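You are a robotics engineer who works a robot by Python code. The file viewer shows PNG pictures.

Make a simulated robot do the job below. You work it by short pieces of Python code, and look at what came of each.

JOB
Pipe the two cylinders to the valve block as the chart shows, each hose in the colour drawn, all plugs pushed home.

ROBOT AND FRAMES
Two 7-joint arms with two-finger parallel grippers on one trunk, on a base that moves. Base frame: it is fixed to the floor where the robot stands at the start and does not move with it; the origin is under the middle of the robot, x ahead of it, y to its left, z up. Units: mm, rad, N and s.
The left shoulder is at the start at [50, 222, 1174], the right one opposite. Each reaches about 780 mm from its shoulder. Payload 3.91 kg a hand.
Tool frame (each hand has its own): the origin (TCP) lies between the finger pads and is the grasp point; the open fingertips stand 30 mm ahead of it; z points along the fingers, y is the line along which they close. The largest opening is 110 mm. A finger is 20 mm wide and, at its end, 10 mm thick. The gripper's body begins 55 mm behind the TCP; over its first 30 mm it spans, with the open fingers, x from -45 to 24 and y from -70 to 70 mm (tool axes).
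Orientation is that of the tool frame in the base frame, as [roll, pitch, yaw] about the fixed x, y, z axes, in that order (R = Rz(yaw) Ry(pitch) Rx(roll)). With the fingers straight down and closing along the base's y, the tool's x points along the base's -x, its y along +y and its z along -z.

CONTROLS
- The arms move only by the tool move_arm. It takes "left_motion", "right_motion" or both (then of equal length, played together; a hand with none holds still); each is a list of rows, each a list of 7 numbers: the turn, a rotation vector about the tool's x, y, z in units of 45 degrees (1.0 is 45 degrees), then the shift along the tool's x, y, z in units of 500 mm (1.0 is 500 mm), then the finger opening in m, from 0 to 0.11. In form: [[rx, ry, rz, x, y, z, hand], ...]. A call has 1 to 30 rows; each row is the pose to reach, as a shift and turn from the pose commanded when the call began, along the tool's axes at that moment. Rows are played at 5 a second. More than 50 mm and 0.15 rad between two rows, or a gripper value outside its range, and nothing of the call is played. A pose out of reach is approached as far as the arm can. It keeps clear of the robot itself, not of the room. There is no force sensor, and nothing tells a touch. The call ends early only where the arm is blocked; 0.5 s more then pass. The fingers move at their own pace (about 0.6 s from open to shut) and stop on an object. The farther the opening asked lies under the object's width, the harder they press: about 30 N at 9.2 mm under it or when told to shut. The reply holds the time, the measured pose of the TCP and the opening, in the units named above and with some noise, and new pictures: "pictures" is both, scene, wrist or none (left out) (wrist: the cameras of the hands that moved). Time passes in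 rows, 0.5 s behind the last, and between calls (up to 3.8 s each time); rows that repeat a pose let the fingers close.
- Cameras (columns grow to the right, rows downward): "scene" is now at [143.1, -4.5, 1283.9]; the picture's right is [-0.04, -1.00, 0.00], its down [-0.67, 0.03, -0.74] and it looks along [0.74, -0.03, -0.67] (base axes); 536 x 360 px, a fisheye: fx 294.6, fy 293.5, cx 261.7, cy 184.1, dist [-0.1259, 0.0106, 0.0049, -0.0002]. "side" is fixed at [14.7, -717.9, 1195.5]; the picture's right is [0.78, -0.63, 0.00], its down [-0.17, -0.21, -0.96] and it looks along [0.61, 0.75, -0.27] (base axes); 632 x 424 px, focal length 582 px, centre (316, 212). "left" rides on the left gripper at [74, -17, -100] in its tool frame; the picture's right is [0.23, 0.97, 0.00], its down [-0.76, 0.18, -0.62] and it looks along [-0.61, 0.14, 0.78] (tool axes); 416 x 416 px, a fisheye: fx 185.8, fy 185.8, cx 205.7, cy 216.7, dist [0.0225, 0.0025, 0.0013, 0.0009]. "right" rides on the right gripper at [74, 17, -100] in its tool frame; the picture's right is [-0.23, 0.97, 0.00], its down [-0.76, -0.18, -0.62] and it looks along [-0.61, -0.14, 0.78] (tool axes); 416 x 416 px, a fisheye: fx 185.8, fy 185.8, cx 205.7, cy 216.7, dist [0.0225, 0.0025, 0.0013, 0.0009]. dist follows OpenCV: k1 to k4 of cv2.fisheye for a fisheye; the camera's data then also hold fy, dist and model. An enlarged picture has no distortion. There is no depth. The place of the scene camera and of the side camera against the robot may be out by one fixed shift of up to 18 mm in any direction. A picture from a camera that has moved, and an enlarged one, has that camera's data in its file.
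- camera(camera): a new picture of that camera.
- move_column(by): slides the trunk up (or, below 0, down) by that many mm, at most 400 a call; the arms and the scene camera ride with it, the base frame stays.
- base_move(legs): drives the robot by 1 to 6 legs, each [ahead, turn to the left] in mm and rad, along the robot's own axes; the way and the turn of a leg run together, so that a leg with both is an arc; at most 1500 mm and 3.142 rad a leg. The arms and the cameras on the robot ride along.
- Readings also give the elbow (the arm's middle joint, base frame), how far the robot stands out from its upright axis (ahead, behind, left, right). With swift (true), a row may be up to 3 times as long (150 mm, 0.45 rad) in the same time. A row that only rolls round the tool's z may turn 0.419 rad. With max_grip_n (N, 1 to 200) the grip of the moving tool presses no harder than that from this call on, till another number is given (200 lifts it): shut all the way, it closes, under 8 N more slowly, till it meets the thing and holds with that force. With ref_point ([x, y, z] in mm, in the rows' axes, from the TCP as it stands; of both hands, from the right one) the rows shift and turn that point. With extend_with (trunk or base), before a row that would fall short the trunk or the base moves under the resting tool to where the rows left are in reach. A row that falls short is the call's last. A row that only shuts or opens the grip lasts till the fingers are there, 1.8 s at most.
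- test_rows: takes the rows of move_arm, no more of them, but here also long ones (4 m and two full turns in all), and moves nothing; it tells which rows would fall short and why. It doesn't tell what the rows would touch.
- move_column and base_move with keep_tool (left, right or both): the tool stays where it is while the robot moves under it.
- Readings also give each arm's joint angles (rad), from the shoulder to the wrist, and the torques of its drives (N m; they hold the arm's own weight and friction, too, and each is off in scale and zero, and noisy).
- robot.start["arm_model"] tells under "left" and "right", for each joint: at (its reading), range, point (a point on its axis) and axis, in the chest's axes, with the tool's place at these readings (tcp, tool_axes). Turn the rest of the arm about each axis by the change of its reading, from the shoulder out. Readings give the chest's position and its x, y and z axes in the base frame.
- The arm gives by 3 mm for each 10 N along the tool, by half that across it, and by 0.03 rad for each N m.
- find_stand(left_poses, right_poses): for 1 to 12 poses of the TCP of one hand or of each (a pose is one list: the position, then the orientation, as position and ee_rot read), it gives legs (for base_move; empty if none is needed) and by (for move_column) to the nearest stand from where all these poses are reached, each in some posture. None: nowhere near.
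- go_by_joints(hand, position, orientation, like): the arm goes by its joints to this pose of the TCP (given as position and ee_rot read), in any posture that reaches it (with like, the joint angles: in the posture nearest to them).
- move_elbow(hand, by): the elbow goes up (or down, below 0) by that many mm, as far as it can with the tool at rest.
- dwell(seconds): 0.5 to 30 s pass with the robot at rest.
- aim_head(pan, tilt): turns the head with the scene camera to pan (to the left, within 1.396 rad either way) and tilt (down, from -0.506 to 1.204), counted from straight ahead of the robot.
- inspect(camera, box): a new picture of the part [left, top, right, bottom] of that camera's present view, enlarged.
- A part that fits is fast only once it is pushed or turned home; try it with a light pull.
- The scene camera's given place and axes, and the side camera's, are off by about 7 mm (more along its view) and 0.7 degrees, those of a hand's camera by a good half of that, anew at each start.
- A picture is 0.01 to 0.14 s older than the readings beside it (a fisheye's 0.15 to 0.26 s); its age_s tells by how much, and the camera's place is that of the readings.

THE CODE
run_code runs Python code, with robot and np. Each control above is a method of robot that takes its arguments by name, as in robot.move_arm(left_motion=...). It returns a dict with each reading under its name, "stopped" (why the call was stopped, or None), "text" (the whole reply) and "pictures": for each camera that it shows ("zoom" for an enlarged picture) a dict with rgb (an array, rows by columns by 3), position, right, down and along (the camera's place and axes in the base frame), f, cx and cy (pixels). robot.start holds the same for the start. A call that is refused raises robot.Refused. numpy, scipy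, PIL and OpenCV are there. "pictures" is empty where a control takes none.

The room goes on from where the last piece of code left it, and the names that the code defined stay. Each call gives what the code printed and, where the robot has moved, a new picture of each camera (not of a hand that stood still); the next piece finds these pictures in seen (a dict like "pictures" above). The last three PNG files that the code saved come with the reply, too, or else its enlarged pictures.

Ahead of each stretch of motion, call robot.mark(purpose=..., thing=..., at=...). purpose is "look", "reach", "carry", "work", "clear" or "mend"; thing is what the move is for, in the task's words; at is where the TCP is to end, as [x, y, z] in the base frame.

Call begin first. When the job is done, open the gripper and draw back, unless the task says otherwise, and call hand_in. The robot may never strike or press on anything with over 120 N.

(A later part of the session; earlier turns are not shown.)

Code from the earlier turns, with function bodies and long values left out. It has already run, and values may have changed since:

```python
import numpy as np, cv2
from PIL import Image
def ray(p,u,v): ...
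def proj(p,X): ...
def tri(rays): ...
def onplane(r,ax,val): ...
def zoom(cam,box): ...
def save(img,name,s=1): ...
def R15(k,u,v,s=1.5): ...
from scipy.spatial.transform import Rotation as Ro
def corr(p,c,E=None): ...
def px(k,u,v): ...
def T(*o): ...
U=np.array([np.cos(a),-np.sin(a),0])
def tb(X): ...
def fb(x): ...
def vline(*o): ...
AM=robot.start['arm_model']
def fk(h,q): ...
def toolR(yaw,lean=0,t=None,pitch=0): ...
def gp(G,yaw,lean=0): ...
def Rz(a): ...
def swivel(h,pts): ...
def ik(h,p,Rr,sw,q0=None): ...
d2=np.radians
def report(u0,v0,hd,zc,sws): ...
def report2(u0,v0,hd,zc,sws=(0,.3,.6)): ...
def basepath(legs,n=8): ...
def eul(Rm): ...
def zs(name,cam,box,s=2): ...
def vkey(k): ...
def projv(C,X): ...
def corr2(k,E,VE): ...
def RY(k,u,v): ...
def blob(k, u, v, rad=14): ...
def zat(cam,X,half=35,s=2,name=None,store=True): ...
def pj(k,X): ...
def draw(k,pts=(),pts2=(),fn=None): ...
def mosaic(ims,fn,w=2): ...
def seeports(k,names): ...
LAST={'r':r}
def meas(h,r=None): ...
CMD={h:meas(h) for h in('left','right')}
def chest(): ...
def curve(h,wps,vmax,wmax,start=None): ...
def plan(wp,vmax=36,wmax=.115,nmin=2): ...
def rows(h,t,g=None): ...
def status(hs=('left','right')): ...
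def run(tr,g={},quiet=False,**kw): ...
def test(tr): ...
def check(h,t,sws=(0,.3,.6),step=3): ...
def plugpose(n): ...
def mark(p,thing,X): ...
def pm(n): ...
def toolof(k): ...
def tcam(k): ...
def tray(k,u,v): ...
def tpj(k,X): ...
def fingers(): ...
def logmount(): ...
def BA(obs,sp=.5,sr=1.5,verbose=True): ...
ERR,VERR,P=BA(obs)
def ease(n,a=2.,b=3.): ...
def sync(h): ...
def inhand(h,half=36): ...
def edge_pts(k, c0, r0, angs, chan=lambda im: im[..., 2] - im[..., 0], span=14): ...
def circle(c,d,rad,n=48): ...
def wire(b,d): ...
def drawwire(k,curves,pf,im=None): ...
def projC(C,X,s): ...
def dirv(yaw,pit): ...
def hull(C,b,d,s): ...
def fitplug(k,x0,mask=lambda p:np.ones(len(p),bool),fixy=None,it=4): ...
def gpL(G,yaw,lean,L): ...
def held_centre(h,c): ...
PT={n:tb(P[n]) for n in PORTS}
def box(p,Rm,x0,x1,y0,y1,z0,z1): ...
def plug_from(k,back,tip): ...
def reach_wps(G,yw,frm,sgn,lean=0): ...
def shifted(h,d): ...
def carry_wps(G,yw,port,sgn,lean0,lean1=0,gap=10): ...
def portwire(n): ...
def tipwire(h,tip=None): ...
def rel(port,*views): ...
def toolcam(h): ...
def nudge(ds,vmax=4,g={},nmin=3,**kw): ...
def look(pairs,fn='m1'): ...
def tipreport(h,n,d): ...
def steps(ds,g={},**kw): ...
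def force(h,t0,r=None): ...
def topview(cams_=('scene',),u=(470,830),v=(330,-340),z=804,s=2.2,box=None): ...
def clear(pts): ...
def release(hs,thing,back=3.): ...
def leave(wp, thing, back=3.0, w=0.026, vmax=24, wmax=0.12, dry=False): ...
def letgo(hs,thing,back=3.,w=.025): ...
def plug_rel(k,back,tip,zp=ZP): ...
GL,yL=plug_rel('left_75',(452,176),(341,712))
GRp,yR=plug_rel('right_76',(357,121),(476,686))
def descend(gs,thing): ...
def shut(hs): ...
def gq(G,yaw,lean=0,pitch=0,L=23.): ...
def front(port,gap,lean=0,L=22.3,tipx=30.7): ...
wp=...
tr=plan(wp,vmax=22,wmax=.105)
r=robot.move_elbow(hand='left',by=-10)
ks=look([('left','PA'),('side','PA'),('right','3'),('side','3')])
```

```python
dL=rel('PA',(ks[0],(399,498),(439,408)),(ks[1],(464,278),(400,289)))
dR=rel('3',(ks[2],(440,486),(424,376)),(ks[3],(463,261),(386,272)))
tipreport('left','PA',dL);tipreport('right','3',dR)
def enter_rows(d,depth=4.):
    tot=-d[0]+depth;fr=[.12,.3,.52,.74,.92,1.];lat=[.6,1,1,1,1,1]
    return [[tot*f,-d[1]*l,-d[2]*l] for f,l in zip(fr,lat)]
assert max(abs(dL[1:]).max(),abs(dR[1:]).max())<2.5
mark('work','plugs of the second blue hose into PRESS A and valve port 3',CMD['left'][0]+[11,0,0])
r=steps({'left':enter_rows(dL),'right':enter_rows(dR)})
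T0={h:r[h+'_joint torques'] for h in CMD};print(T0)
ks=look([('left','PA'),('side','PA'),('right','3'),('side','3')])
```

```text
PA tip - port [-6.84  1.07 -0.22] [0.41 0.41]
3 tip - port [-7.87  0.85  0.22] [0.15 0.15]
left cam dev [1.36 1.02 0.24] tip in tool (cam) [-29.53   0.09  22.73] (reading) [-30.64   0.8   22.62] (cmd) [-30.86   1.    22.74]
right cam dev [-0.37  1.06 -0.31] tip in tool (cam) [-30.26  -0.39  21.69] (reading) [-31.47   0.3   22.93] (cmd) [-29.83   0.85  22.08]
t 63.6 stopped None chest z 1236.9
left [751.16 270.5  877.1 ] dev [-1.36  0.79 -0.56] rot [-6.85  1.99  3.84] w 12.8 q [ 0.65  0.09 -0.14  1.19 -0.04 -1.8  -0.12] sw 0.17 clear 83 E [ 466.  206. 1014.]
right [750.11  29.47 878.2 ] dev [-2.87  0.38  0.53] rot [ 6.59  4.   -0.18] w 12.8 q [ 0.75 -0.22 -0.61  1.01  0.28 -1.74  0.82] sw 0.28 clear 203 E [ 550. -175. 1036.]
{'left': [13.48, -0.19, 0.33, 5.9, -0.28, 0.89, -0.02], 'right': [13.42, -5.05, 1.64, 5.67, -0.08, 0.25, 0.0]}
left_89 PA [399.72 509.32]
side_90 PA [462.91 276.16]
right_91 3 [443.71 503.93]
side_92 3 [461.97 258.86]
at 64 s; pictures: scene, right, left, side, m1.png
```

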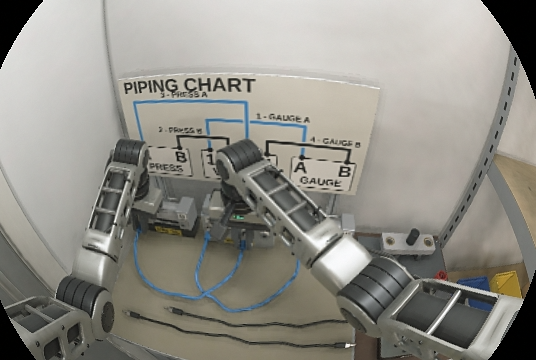

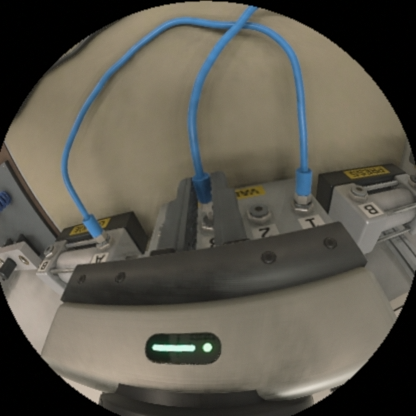

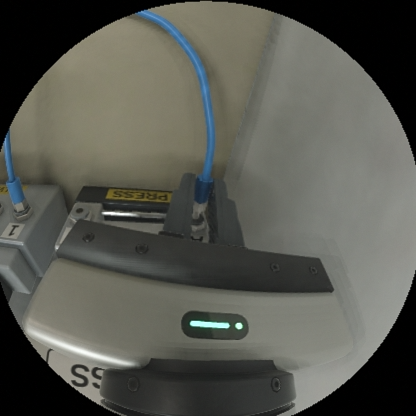

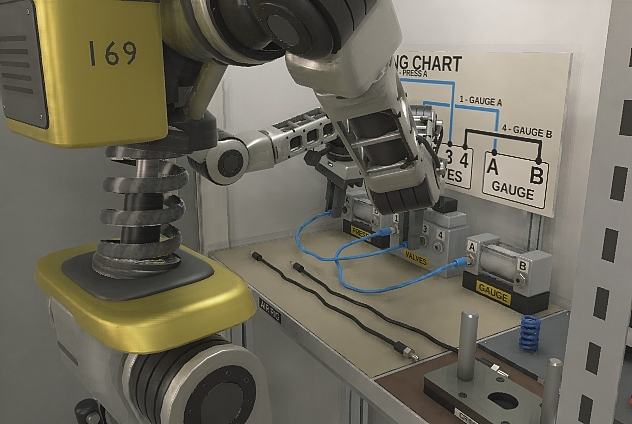

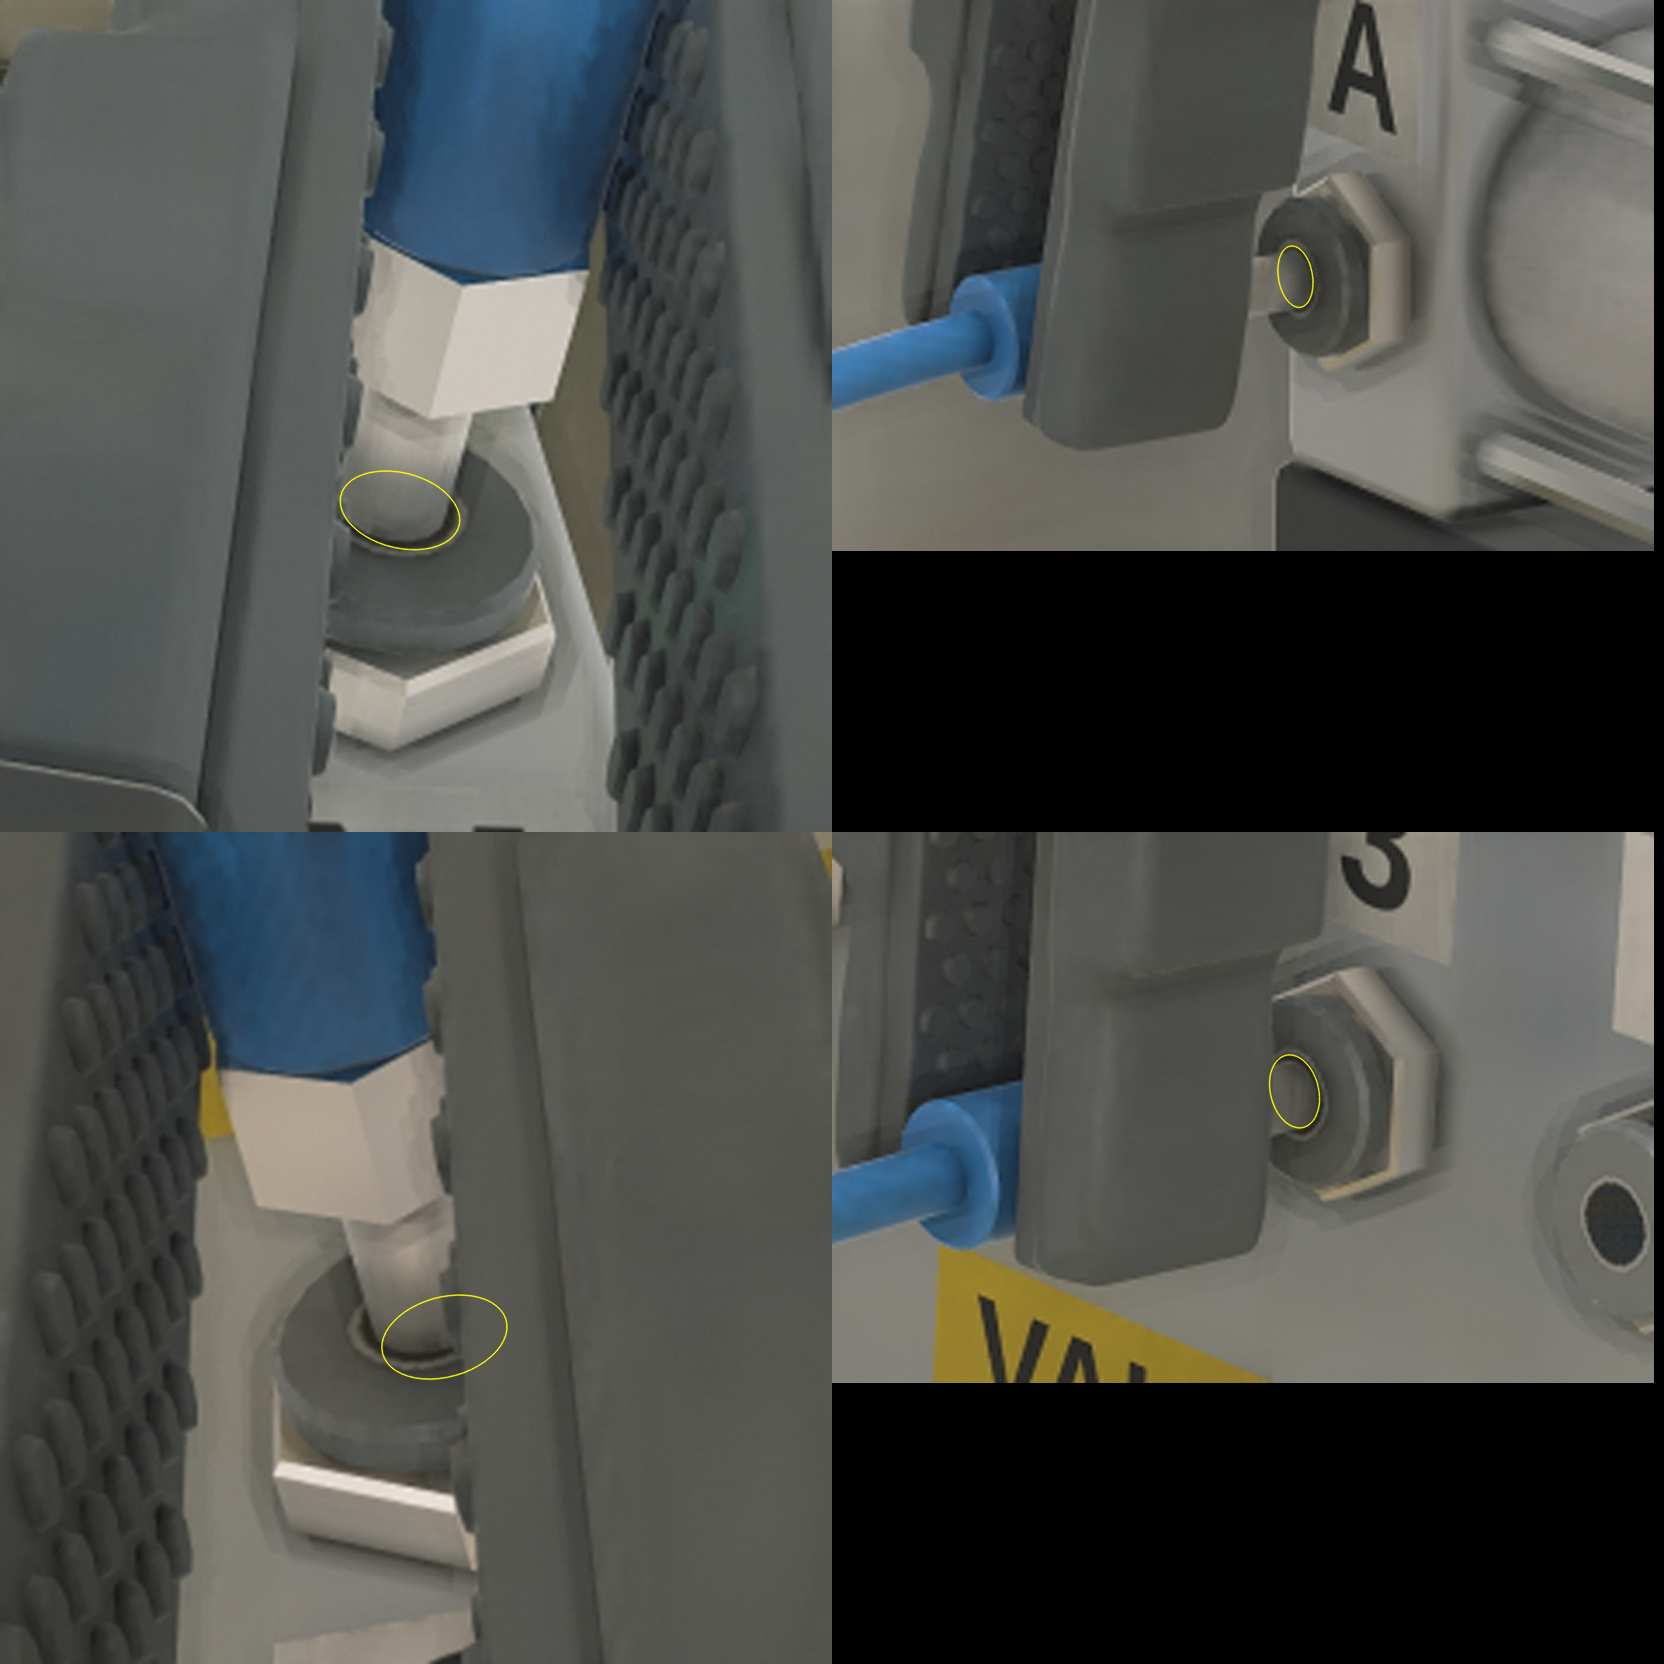

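```python
def push_rows(tot): return [[tot*f,0,0] for f in(.08,.22,.4,.58,.74,.87,.96,1.)]
mark('work','plugs of the second blue hose into PRESS A and valve port 3',CMD['left'][0]+[19.5,0,0])
r=steps({'left':push_rows(19.5),'right':push_rows(20.5)})
for h in CMD: print(h,toolcam(h)[0]-CMD[h][0],r[h+'_joint torques'],force(h,T0[h]))
ks=look([('left','PA'),('side','PA'),('right','3'),('side','3')])
```

```text
t 65.4 stopped None chest z 1236.5
left [763.19 271.   877.1 ] dev [-8.83  1.3  -0.56] rot [-3.93 20.98  7.88] w 12.8 q [ 0.72  0.08 -0.15  1.06 -0.05 -1.77 -0.12] sw 0.17 clear 87 E [ 486.  206. 1026.]
right [762.45  29.92 878.6 ] dev [-11.03   0.83   0.93] rot [-4.65 22.99  4.89] w 12.8 q [ 0.82 -0.24 -0.59  0.87  0.29 -1.7   0.78] sw 0.29 clear 204 E [ 561. -168. 1054.]
left [-8.4   1.37 -0.58] [17.98, -2.39, -0.07, 7.97, 0.11, 4.29, -0.02] [15.96  0.35 -2.96]
right [-10.35   1.14  -0.13] [20.95, -2.36, 2.48, 7.54, -2.02, 3.56, -0.13] [17.7   4.13  0.39]
left_93 PA [400.4 517.8]
side_94 PA [462.91 276.16]
right_95 3 [446.69 525.11]
side_96 3 [461.97 258.86]
at 65 s; pictures: scene, right, left, side, m1.png
```

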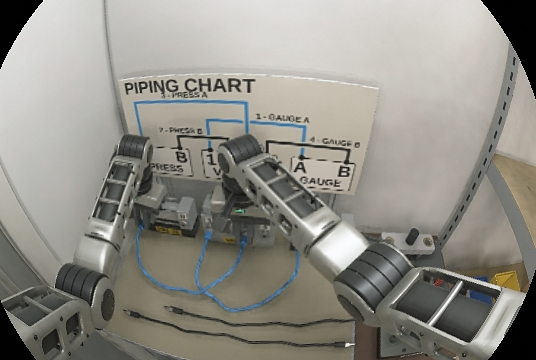

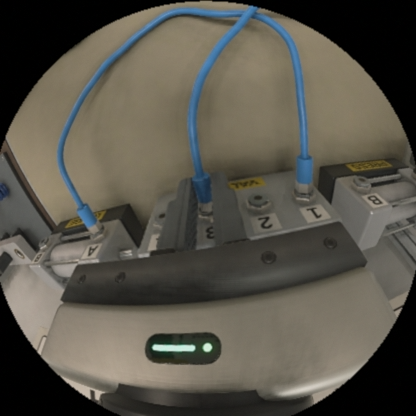

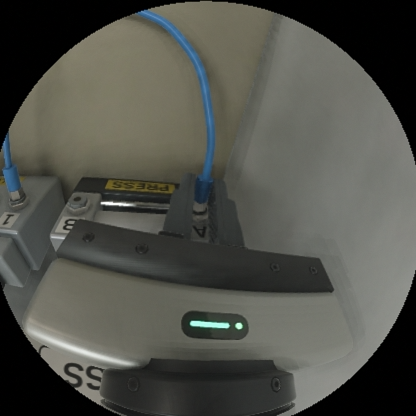

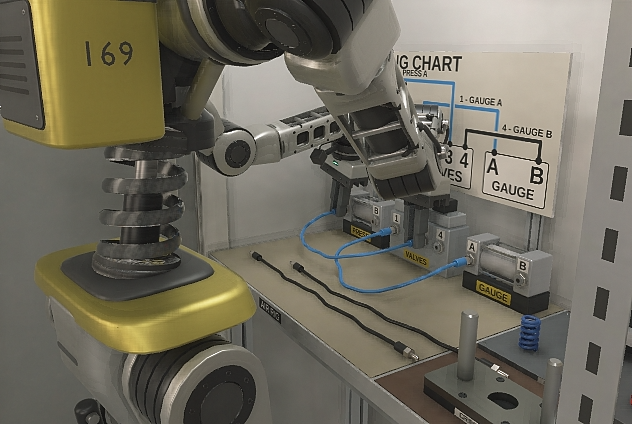

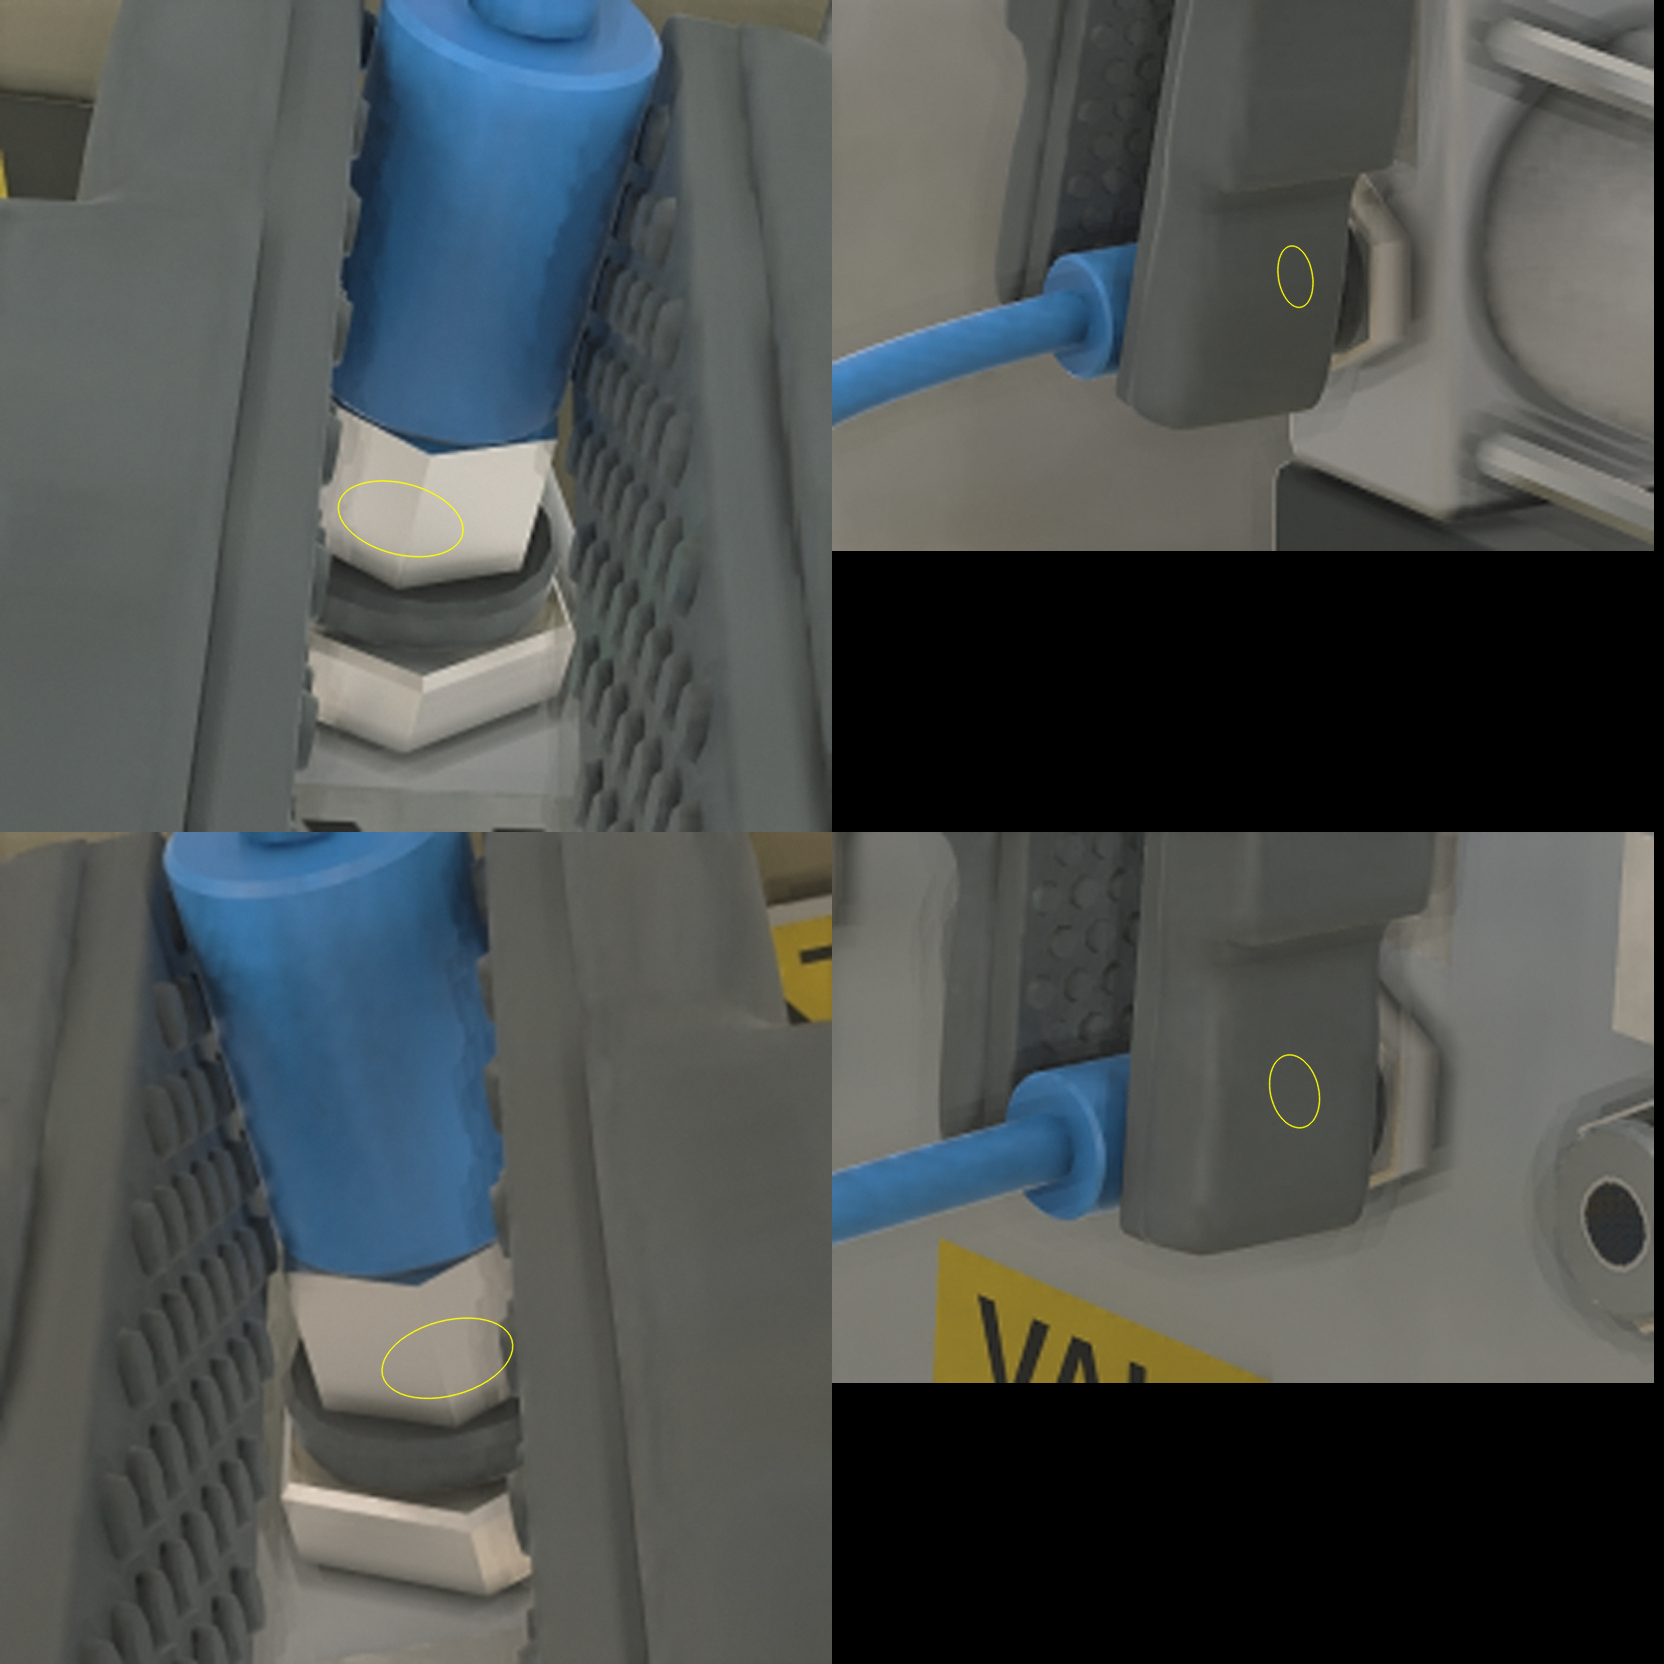

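```python
kk=zat('side',fb([797,20,938]),16,1.3);im0=draw(kk,fn='')
def pull_rows(tot): return [[-tot*f,0,0] for f in(.23,.53,.76,.91,.985,1.)]
mark('work','light pull on the plugs of the second blue hose',CMD['left'][0]+[-12.5,0,0])
r=steps({'left':pull_rows(12.5),'right':pull_rows(14.2)})
for h in CMD: print(h,toolcam(h)[0]-CMD[h][0],r[h+'_joint torques'],force(h,T0[h]))
ks=look([('left','PA'),('side','PA'),('right','3'),('side','3')])
kS=zat('scene',fb([620,20,806]),125,1.5);kSi=zat('side',fb([600,-20,806]),88,1.6)
mosaic(topview(box=kS)+topview(box=kSi),'m2',1);Image.fromarray(im0).save('m3.png')
```

```text
t 66.6 stopped None chest z 1236.8
left [762.52 270.72 878.  ] dev [3.   1.01 0.34] rot [-4.85 -2.    1.83] w 12.8 q [ 0.68  0.09 -0.14  1.13 -0.05 -1.77 -0.12] sw 0.17 clear 84 E [ 478.  208. 1018.]
right [761.27  28.86 877.  ] dev [ 2.   -0.23 -0.67] rot [ 2.6  -3.    2.84] w 12.8 q [ 0.79 -0.23 -0.6   0.95  0.27 -1.71  0.8 ] sw 0.29 clear 204 E [ 556. -174. 1045.]
left [4.3  0.54 0.09] [10.98, -0.16, 0.08, 5.14, -0.05, -0.1, 0.01] [-4.52 -1.23 -1.14]
right [ 2.89  0.13 -1.74] [11.76, -6.55, 0.88, 5.69, 0.95, -0.58, 0.01] [-5.89  0.2   1.02]
left_98 PA [399.2  510.73]
side_99 PA [462.91 276.16]
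right_100 3 [449.29 523.86]
side_101 3 [461.97 258.86]
at 67 s; pictures: scene, side, m1.png, m2.png, m3.png
```

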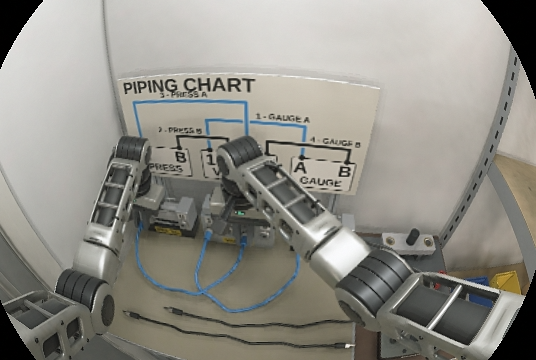

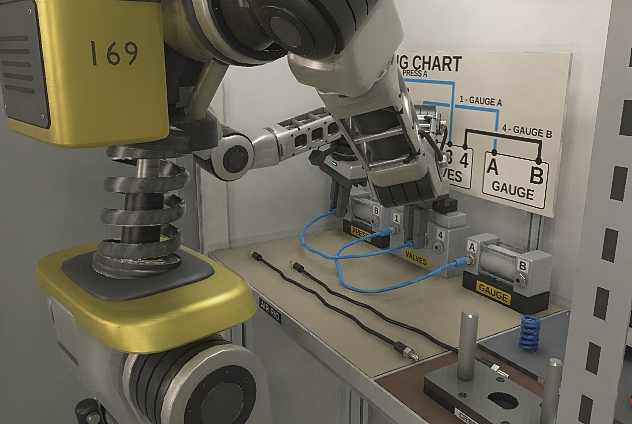

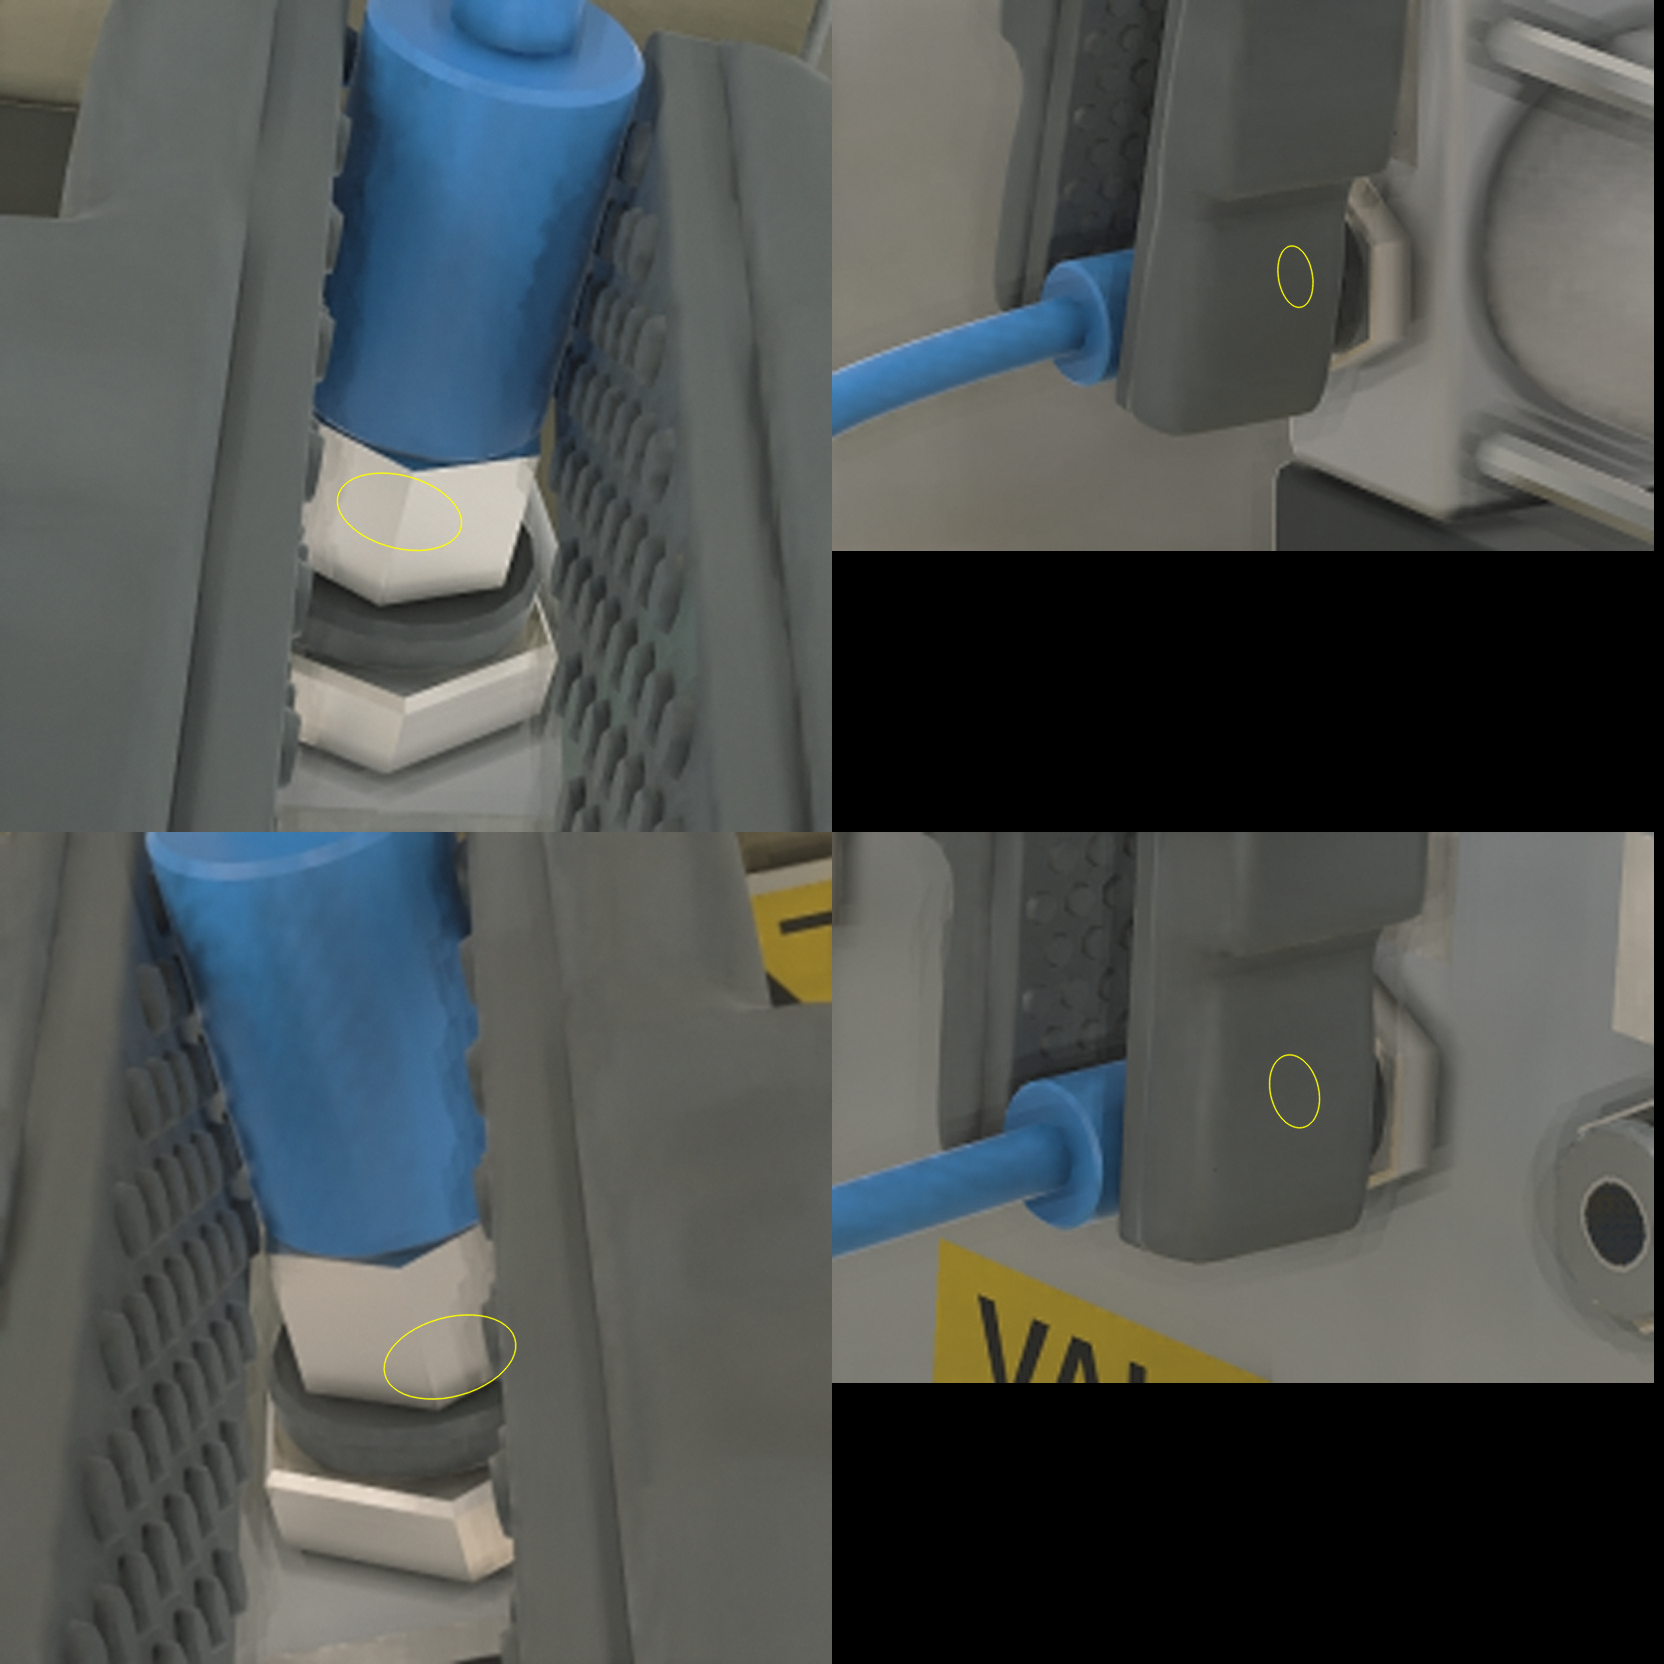

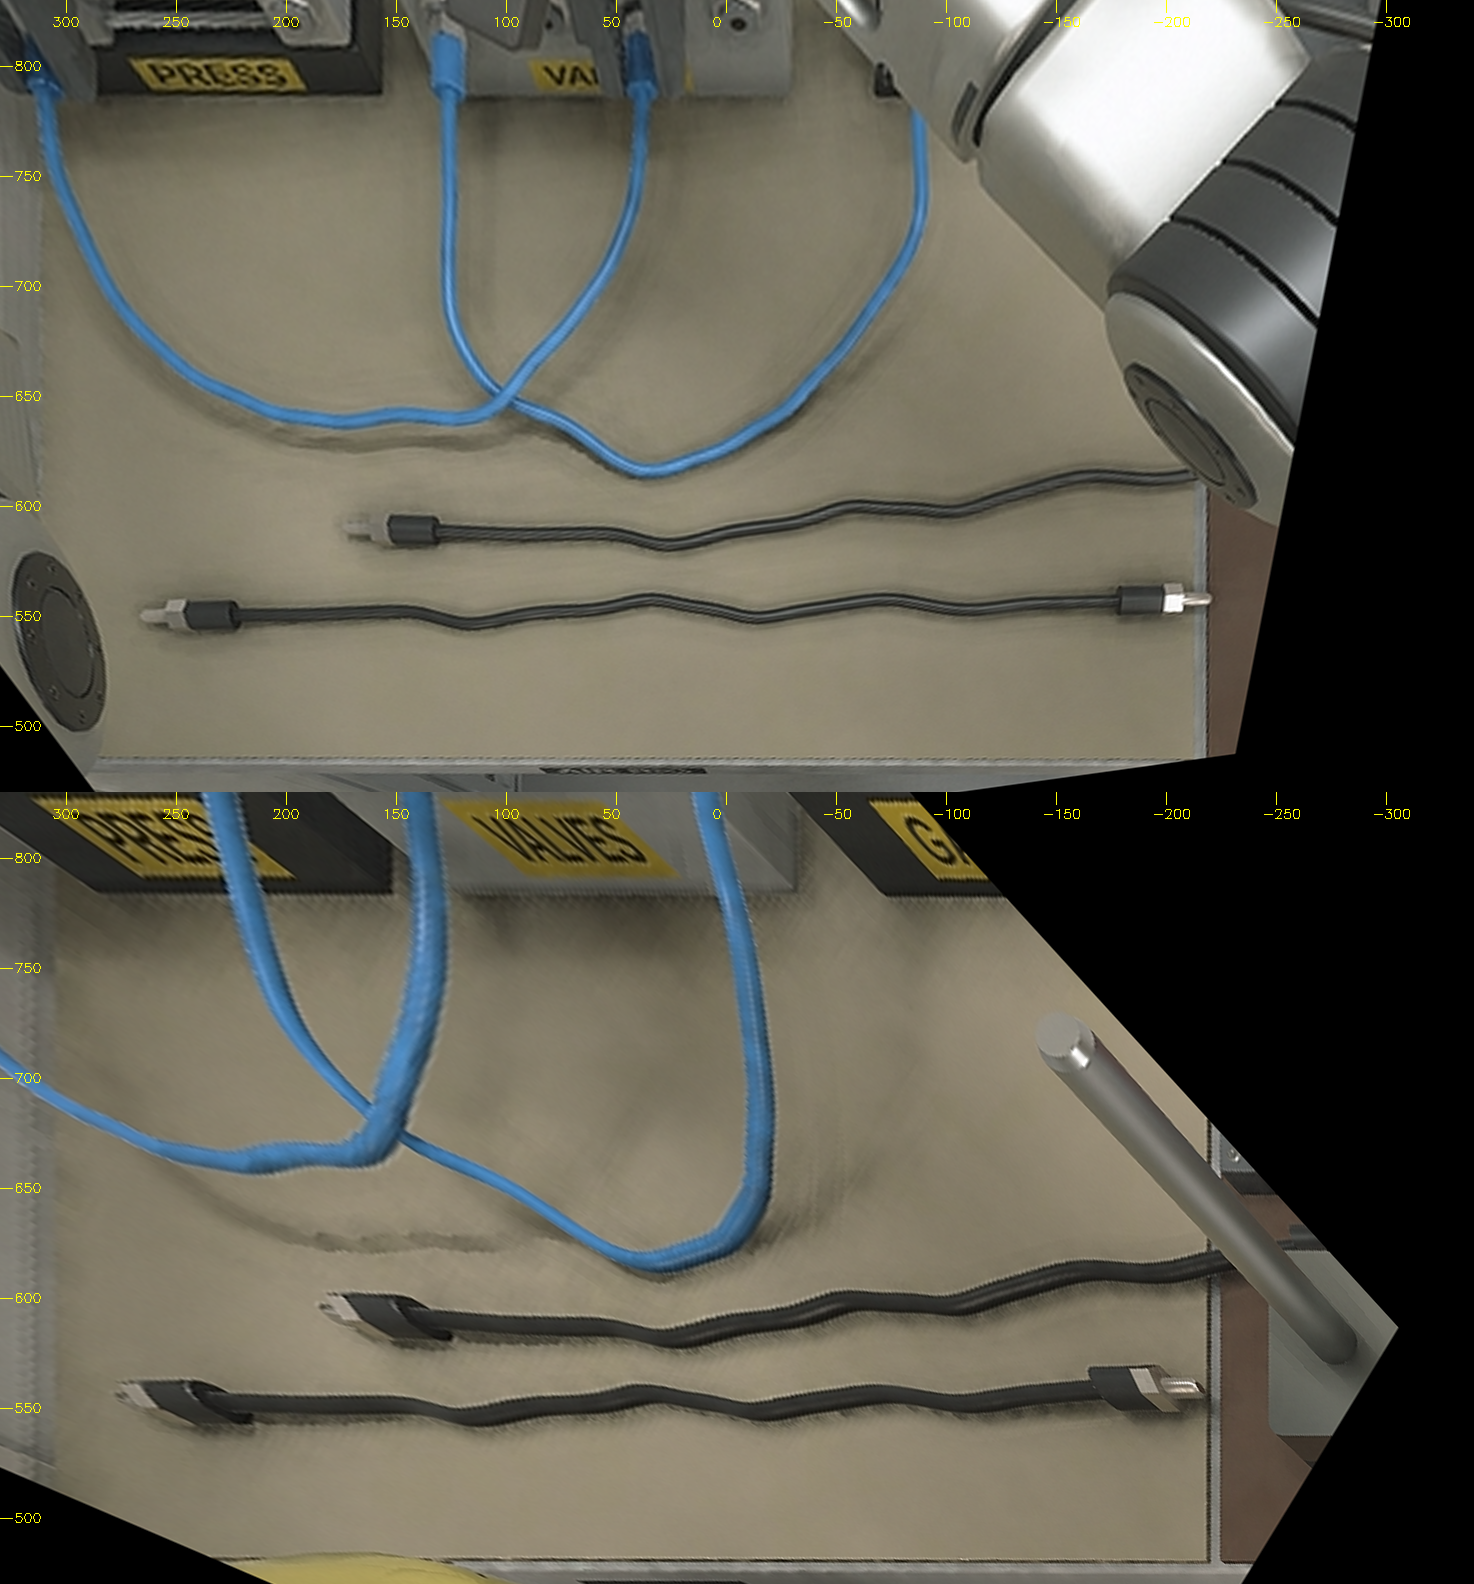

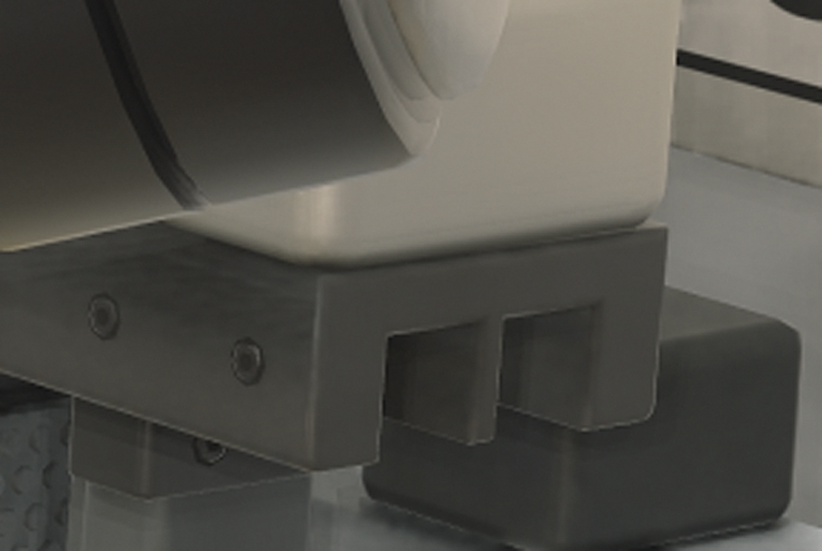

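```python
def simulate(h,t,q0=None,start=None,sub=4,verbose=True):
    c,Rc=chest();q=np.array(LAST['r'][h+'_joint angles'] if q0 is None else q0,float);lo,hi=np.array(AM[h]['range']).T;out=[]
    prev=start or CMD[h]
    for p,Rm in t:
        for s in np.arange(1,sub+1)/sub:
            pt=prev[0]+(p-prev[0])*s;Rt=Ro.from_rotvec(Ro.from_matrix(Rm@prev[1].T).as_rotvec()*s).as_matrix()@prev[1]
            for _ in range(2):
                pp,RR,pts,ax=fk(h,q);J=np.vstack([np.cross(ax,pp-pts).T/1000,ax.T])
                q=q+np.linalg.pinv(J)@np.r_[(Rc.T@(pt-c)-pp)/1000,Ro.from_matrix(Rc.T@Rt@RR.T).as_rotvec()]
        prev=(p,Rm);pts=fk(h,q)[2];out.append((swivel(h,pts),np.min(np.minimum(q-lo,hi-q)),clear(pts@Rc.T+c),(pts[3]@Rc.T+c)))
    if verbose: print(h,'sw/margin/clear:',' '.join('%.2f/%.2f/%.0f'%o[:3] for o in out[::-1][::2][::-1]),'E',out[-1][3].round())
    return q
print(simulate('left',tr['left'],[0.27,-0.04,0.14,1.61,-0.07,-1.87,0.88],gpL(GL,yL,0,22)))
print(simulate('right',tr['right'],[0.1,0.01,-0.26,1.82,0.04,-1.91,1.58],gpL(GRp,yR,0,22)))
ks=[zat('scene',fb([590,150,806]),14,1.5),zat('side',fb([590,150,806]),14,1.3)]
mosaic([draw(k,fn='') for k in ks],'m1');print(ks)
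```

```text
left sw/margin/clear: -0.08/0.12/88 -0.04/0.09/88 0.04/0.07/85 0.13/0.07/73 0.20/0.08/59 0.28/0.11/52 0.34/0.17/55 0.35/0.18/56 E [ 458.  236. 1010.]
[ 0.62  0.2  -0.29  1.26  0.12 -1.82 -0.01]
right sw/margin/clear: 0.05/0.10/202 0.08/0.12/198 0.13/0.09/203 0.17/0.10/204 0.20/0.12/204 0.23/0.15/204 0.27/0.21/204 0.28/0.19/204 E [ 546. -180. 1030.]
[ 0.72 -0.21 -0.63  1.07  0.27 -1.77  0.84]
['scene_104', 'side_105']
at 67 s; pictures: m1.png
```

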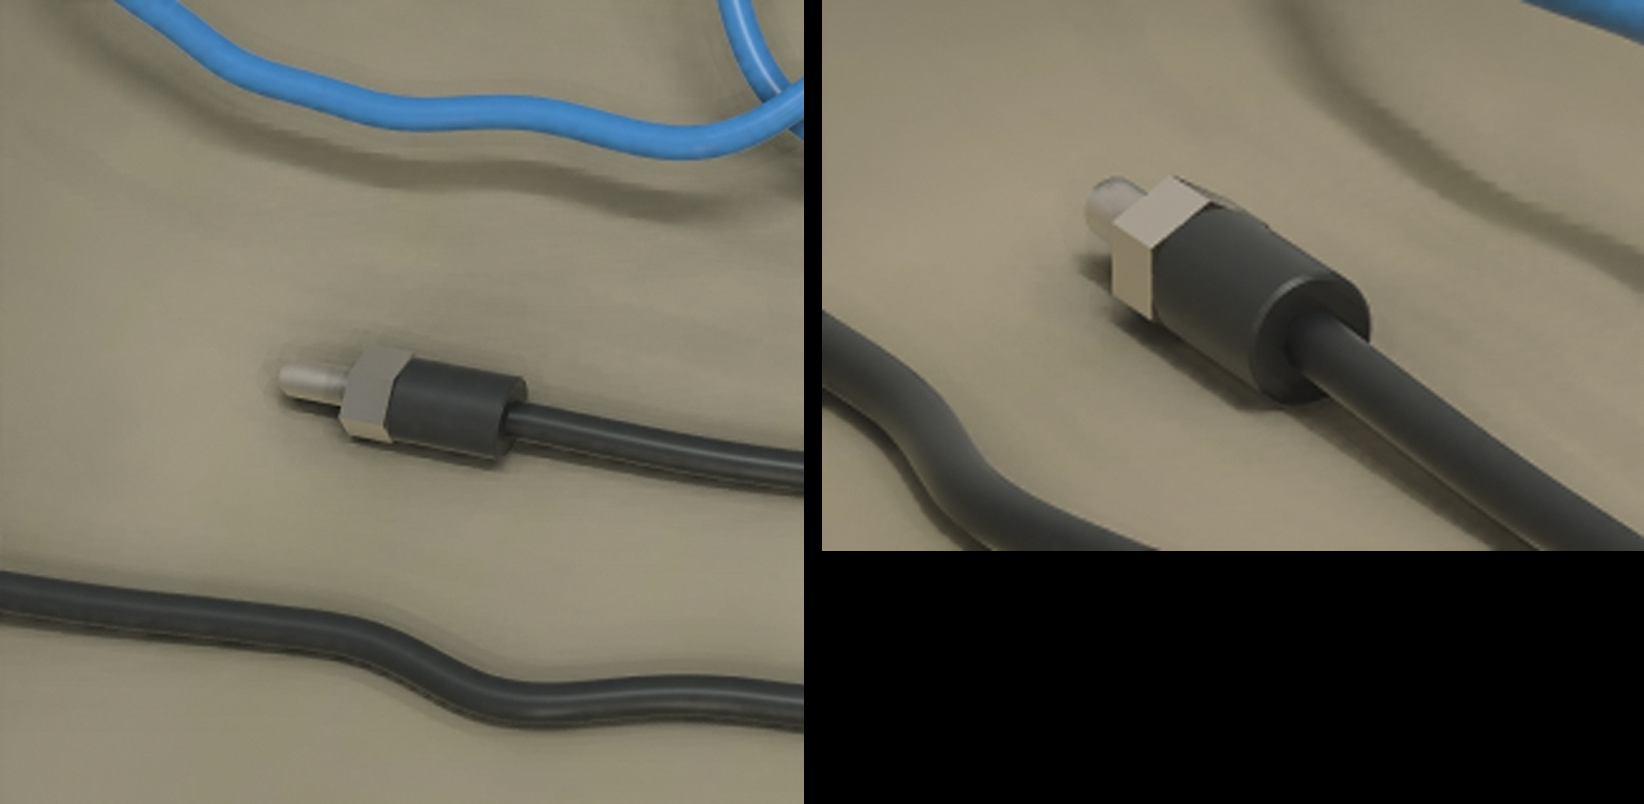

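```python
GL,yL=plug_from(ks[0],(512,418),(280,379));print(GL,np.degrees(yL))
wp={'left':[gq([755,270,874],0,11,0),gq([728,252,888],12,4,-7),gq([660,195,880],48,-9,-9),gq(GL+[8,4,48],84,-11,-1),gq(GL+[-3,0,28],np.degrees(yL),-6,0)],
'right':[gq([755,29,874],0,0,0),gq([730,10,890],-8,2,-8),gq([675,-90,886],-45,10,-11),gq([625,-175,862],-82,12,-2),gq([610,-192,840],-90,8,0)]}
old=dict(CMD);CMD['left']=shifted('left',[3.3,0,0]);CMD['right']=shifted('right',[2.5,0,0])
tr=plan(wp,vmax=26,wmax=.12);qs={h:simulate(h,tr[h]) for h in tr};test(tr);CMD.update(old);print(qs)
```

```text
[587.79 130.32 806.6 ] [588.45 172.51 806.6 ] 42.1930952040113
[587.97 141.41 806.6 ] 89.10634185160853
left sw/margin/clear: 0.16/0.14/84 0.06/0.09/89 -0.04/0.08/108 -0.15/0.10/128 -0.25/0.10/146 -0.37/0.08/157 -0.49/-0.02/169 -0.58/-0.09/176 -0.60/-0.09/176 E [314.  16. 973.]
right sw/margin/clear: 0.28/0.18/204 0.25/0.12/204 0.20/0.08/204 0.15/0.05/204 0.09/0.04/204 0.03/0.05/204 -0.03/0.08/204 -0.08/0.10/204 -0.09/0.11/204 E [ 327. -276.  940.]
18 rows: every row is in reach
{'left': array([-0.05, -0.49,  0.12,  2.05, -0.46, -1.8 ,  1.07]), 'right': array([-0.17, -0.04, -0.19,  2.19, -0.12, -1.9 ,  1.87])}
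at 67 s; pictures: scene, side
```

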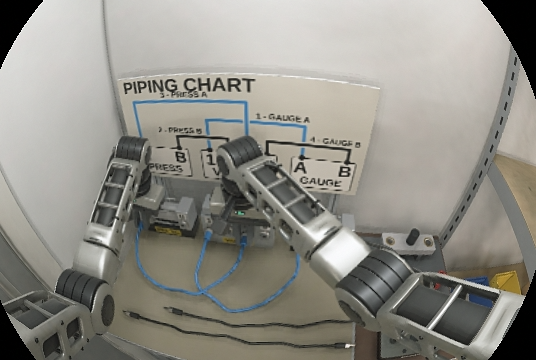

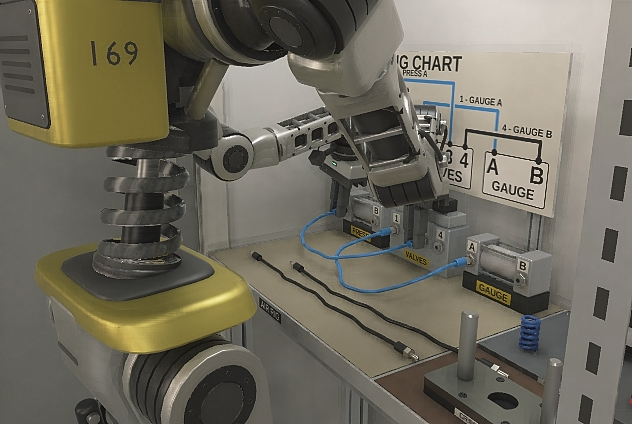

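```python
def letgo(bk,thing,w=.025):
    h0=next(iter(bk));mark('clear',thing,CMD[h0][0]+[bk[h0],0,0])
    return run({h:[shifted(h,[b,0,0])] for h,b in bk.items()},{h:w for h in bk})
r=letgo({'left':3.3,'right':2.5},'second blue hose')
tr=plan(wp,vmax=26,wmax=.12)
mark('reach','left plug of the first black hose',wp['left'][-1][0])
r=run(tr,{'left':.027,'right':.027})
ks=[zat('left',fb(GL+[0,10,0]),28),zat('scene',P['3']-8*U,14,1.55),zat('scene',P['PA']-8*U,14,1.55)]
mosaic([draw(k,fn='') for k in ks],'m1');print(ks)
```

```text
t 67.4 stopped None chest z 1237.9
left [762.42 270.71 877.9 ] dev [-0.4   1.    0.24] rot [-5.85  2.99  1.84] w 24.9 q [ 0.69  0.08 -0.14  1.11 -0.05 -1.77 -0.12] sw 0.17 clear 85 E [ 479.  204. 1018.]
right [760.91  30.13 879.4 ] dev [-0.86  1.04  1.73] rot [2.59 3.   2.83] w 25.1 q [ 0.79 -0.23 -0.6   0.94  0.28 -1.72  0.8 ] sw 0.29 clear 204 E [ 557. -172. 1048.]
!! stopped in row 1 (left hand): the arm was blocked; the commanded pose is now the measured one 
t 68.9 stopped stopped in row 1 (left hand): the arm was blocked; the commanded pose is now the measured one chest z 1235.8
left [762.64 269.02 875.1 ] dev [180.07 127.57  17.63] rot [  241.24   243.05 -1538.36] w 24.9 q [ 0.79  0.33 -0.62  1.11  0.45 -1.71  0.17] sw 0.69 clear 40 E [ 479.  271. 1049.]
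right [761.17  29.66 879.3 ] dev [154.37 221.66  16.52] rot [-105.46  109.86 1571.15] w 25.1 q [ 0.79 -0.23 -0.6   0.94  0.28 -1.72  0.8 ] sw 0.29 clear 202 E [ 557. -172. 1048.]
['left_106', 'scene_107', 'scene_108']
at 69 s; pictures: scene, right, left, side, m1.png
```

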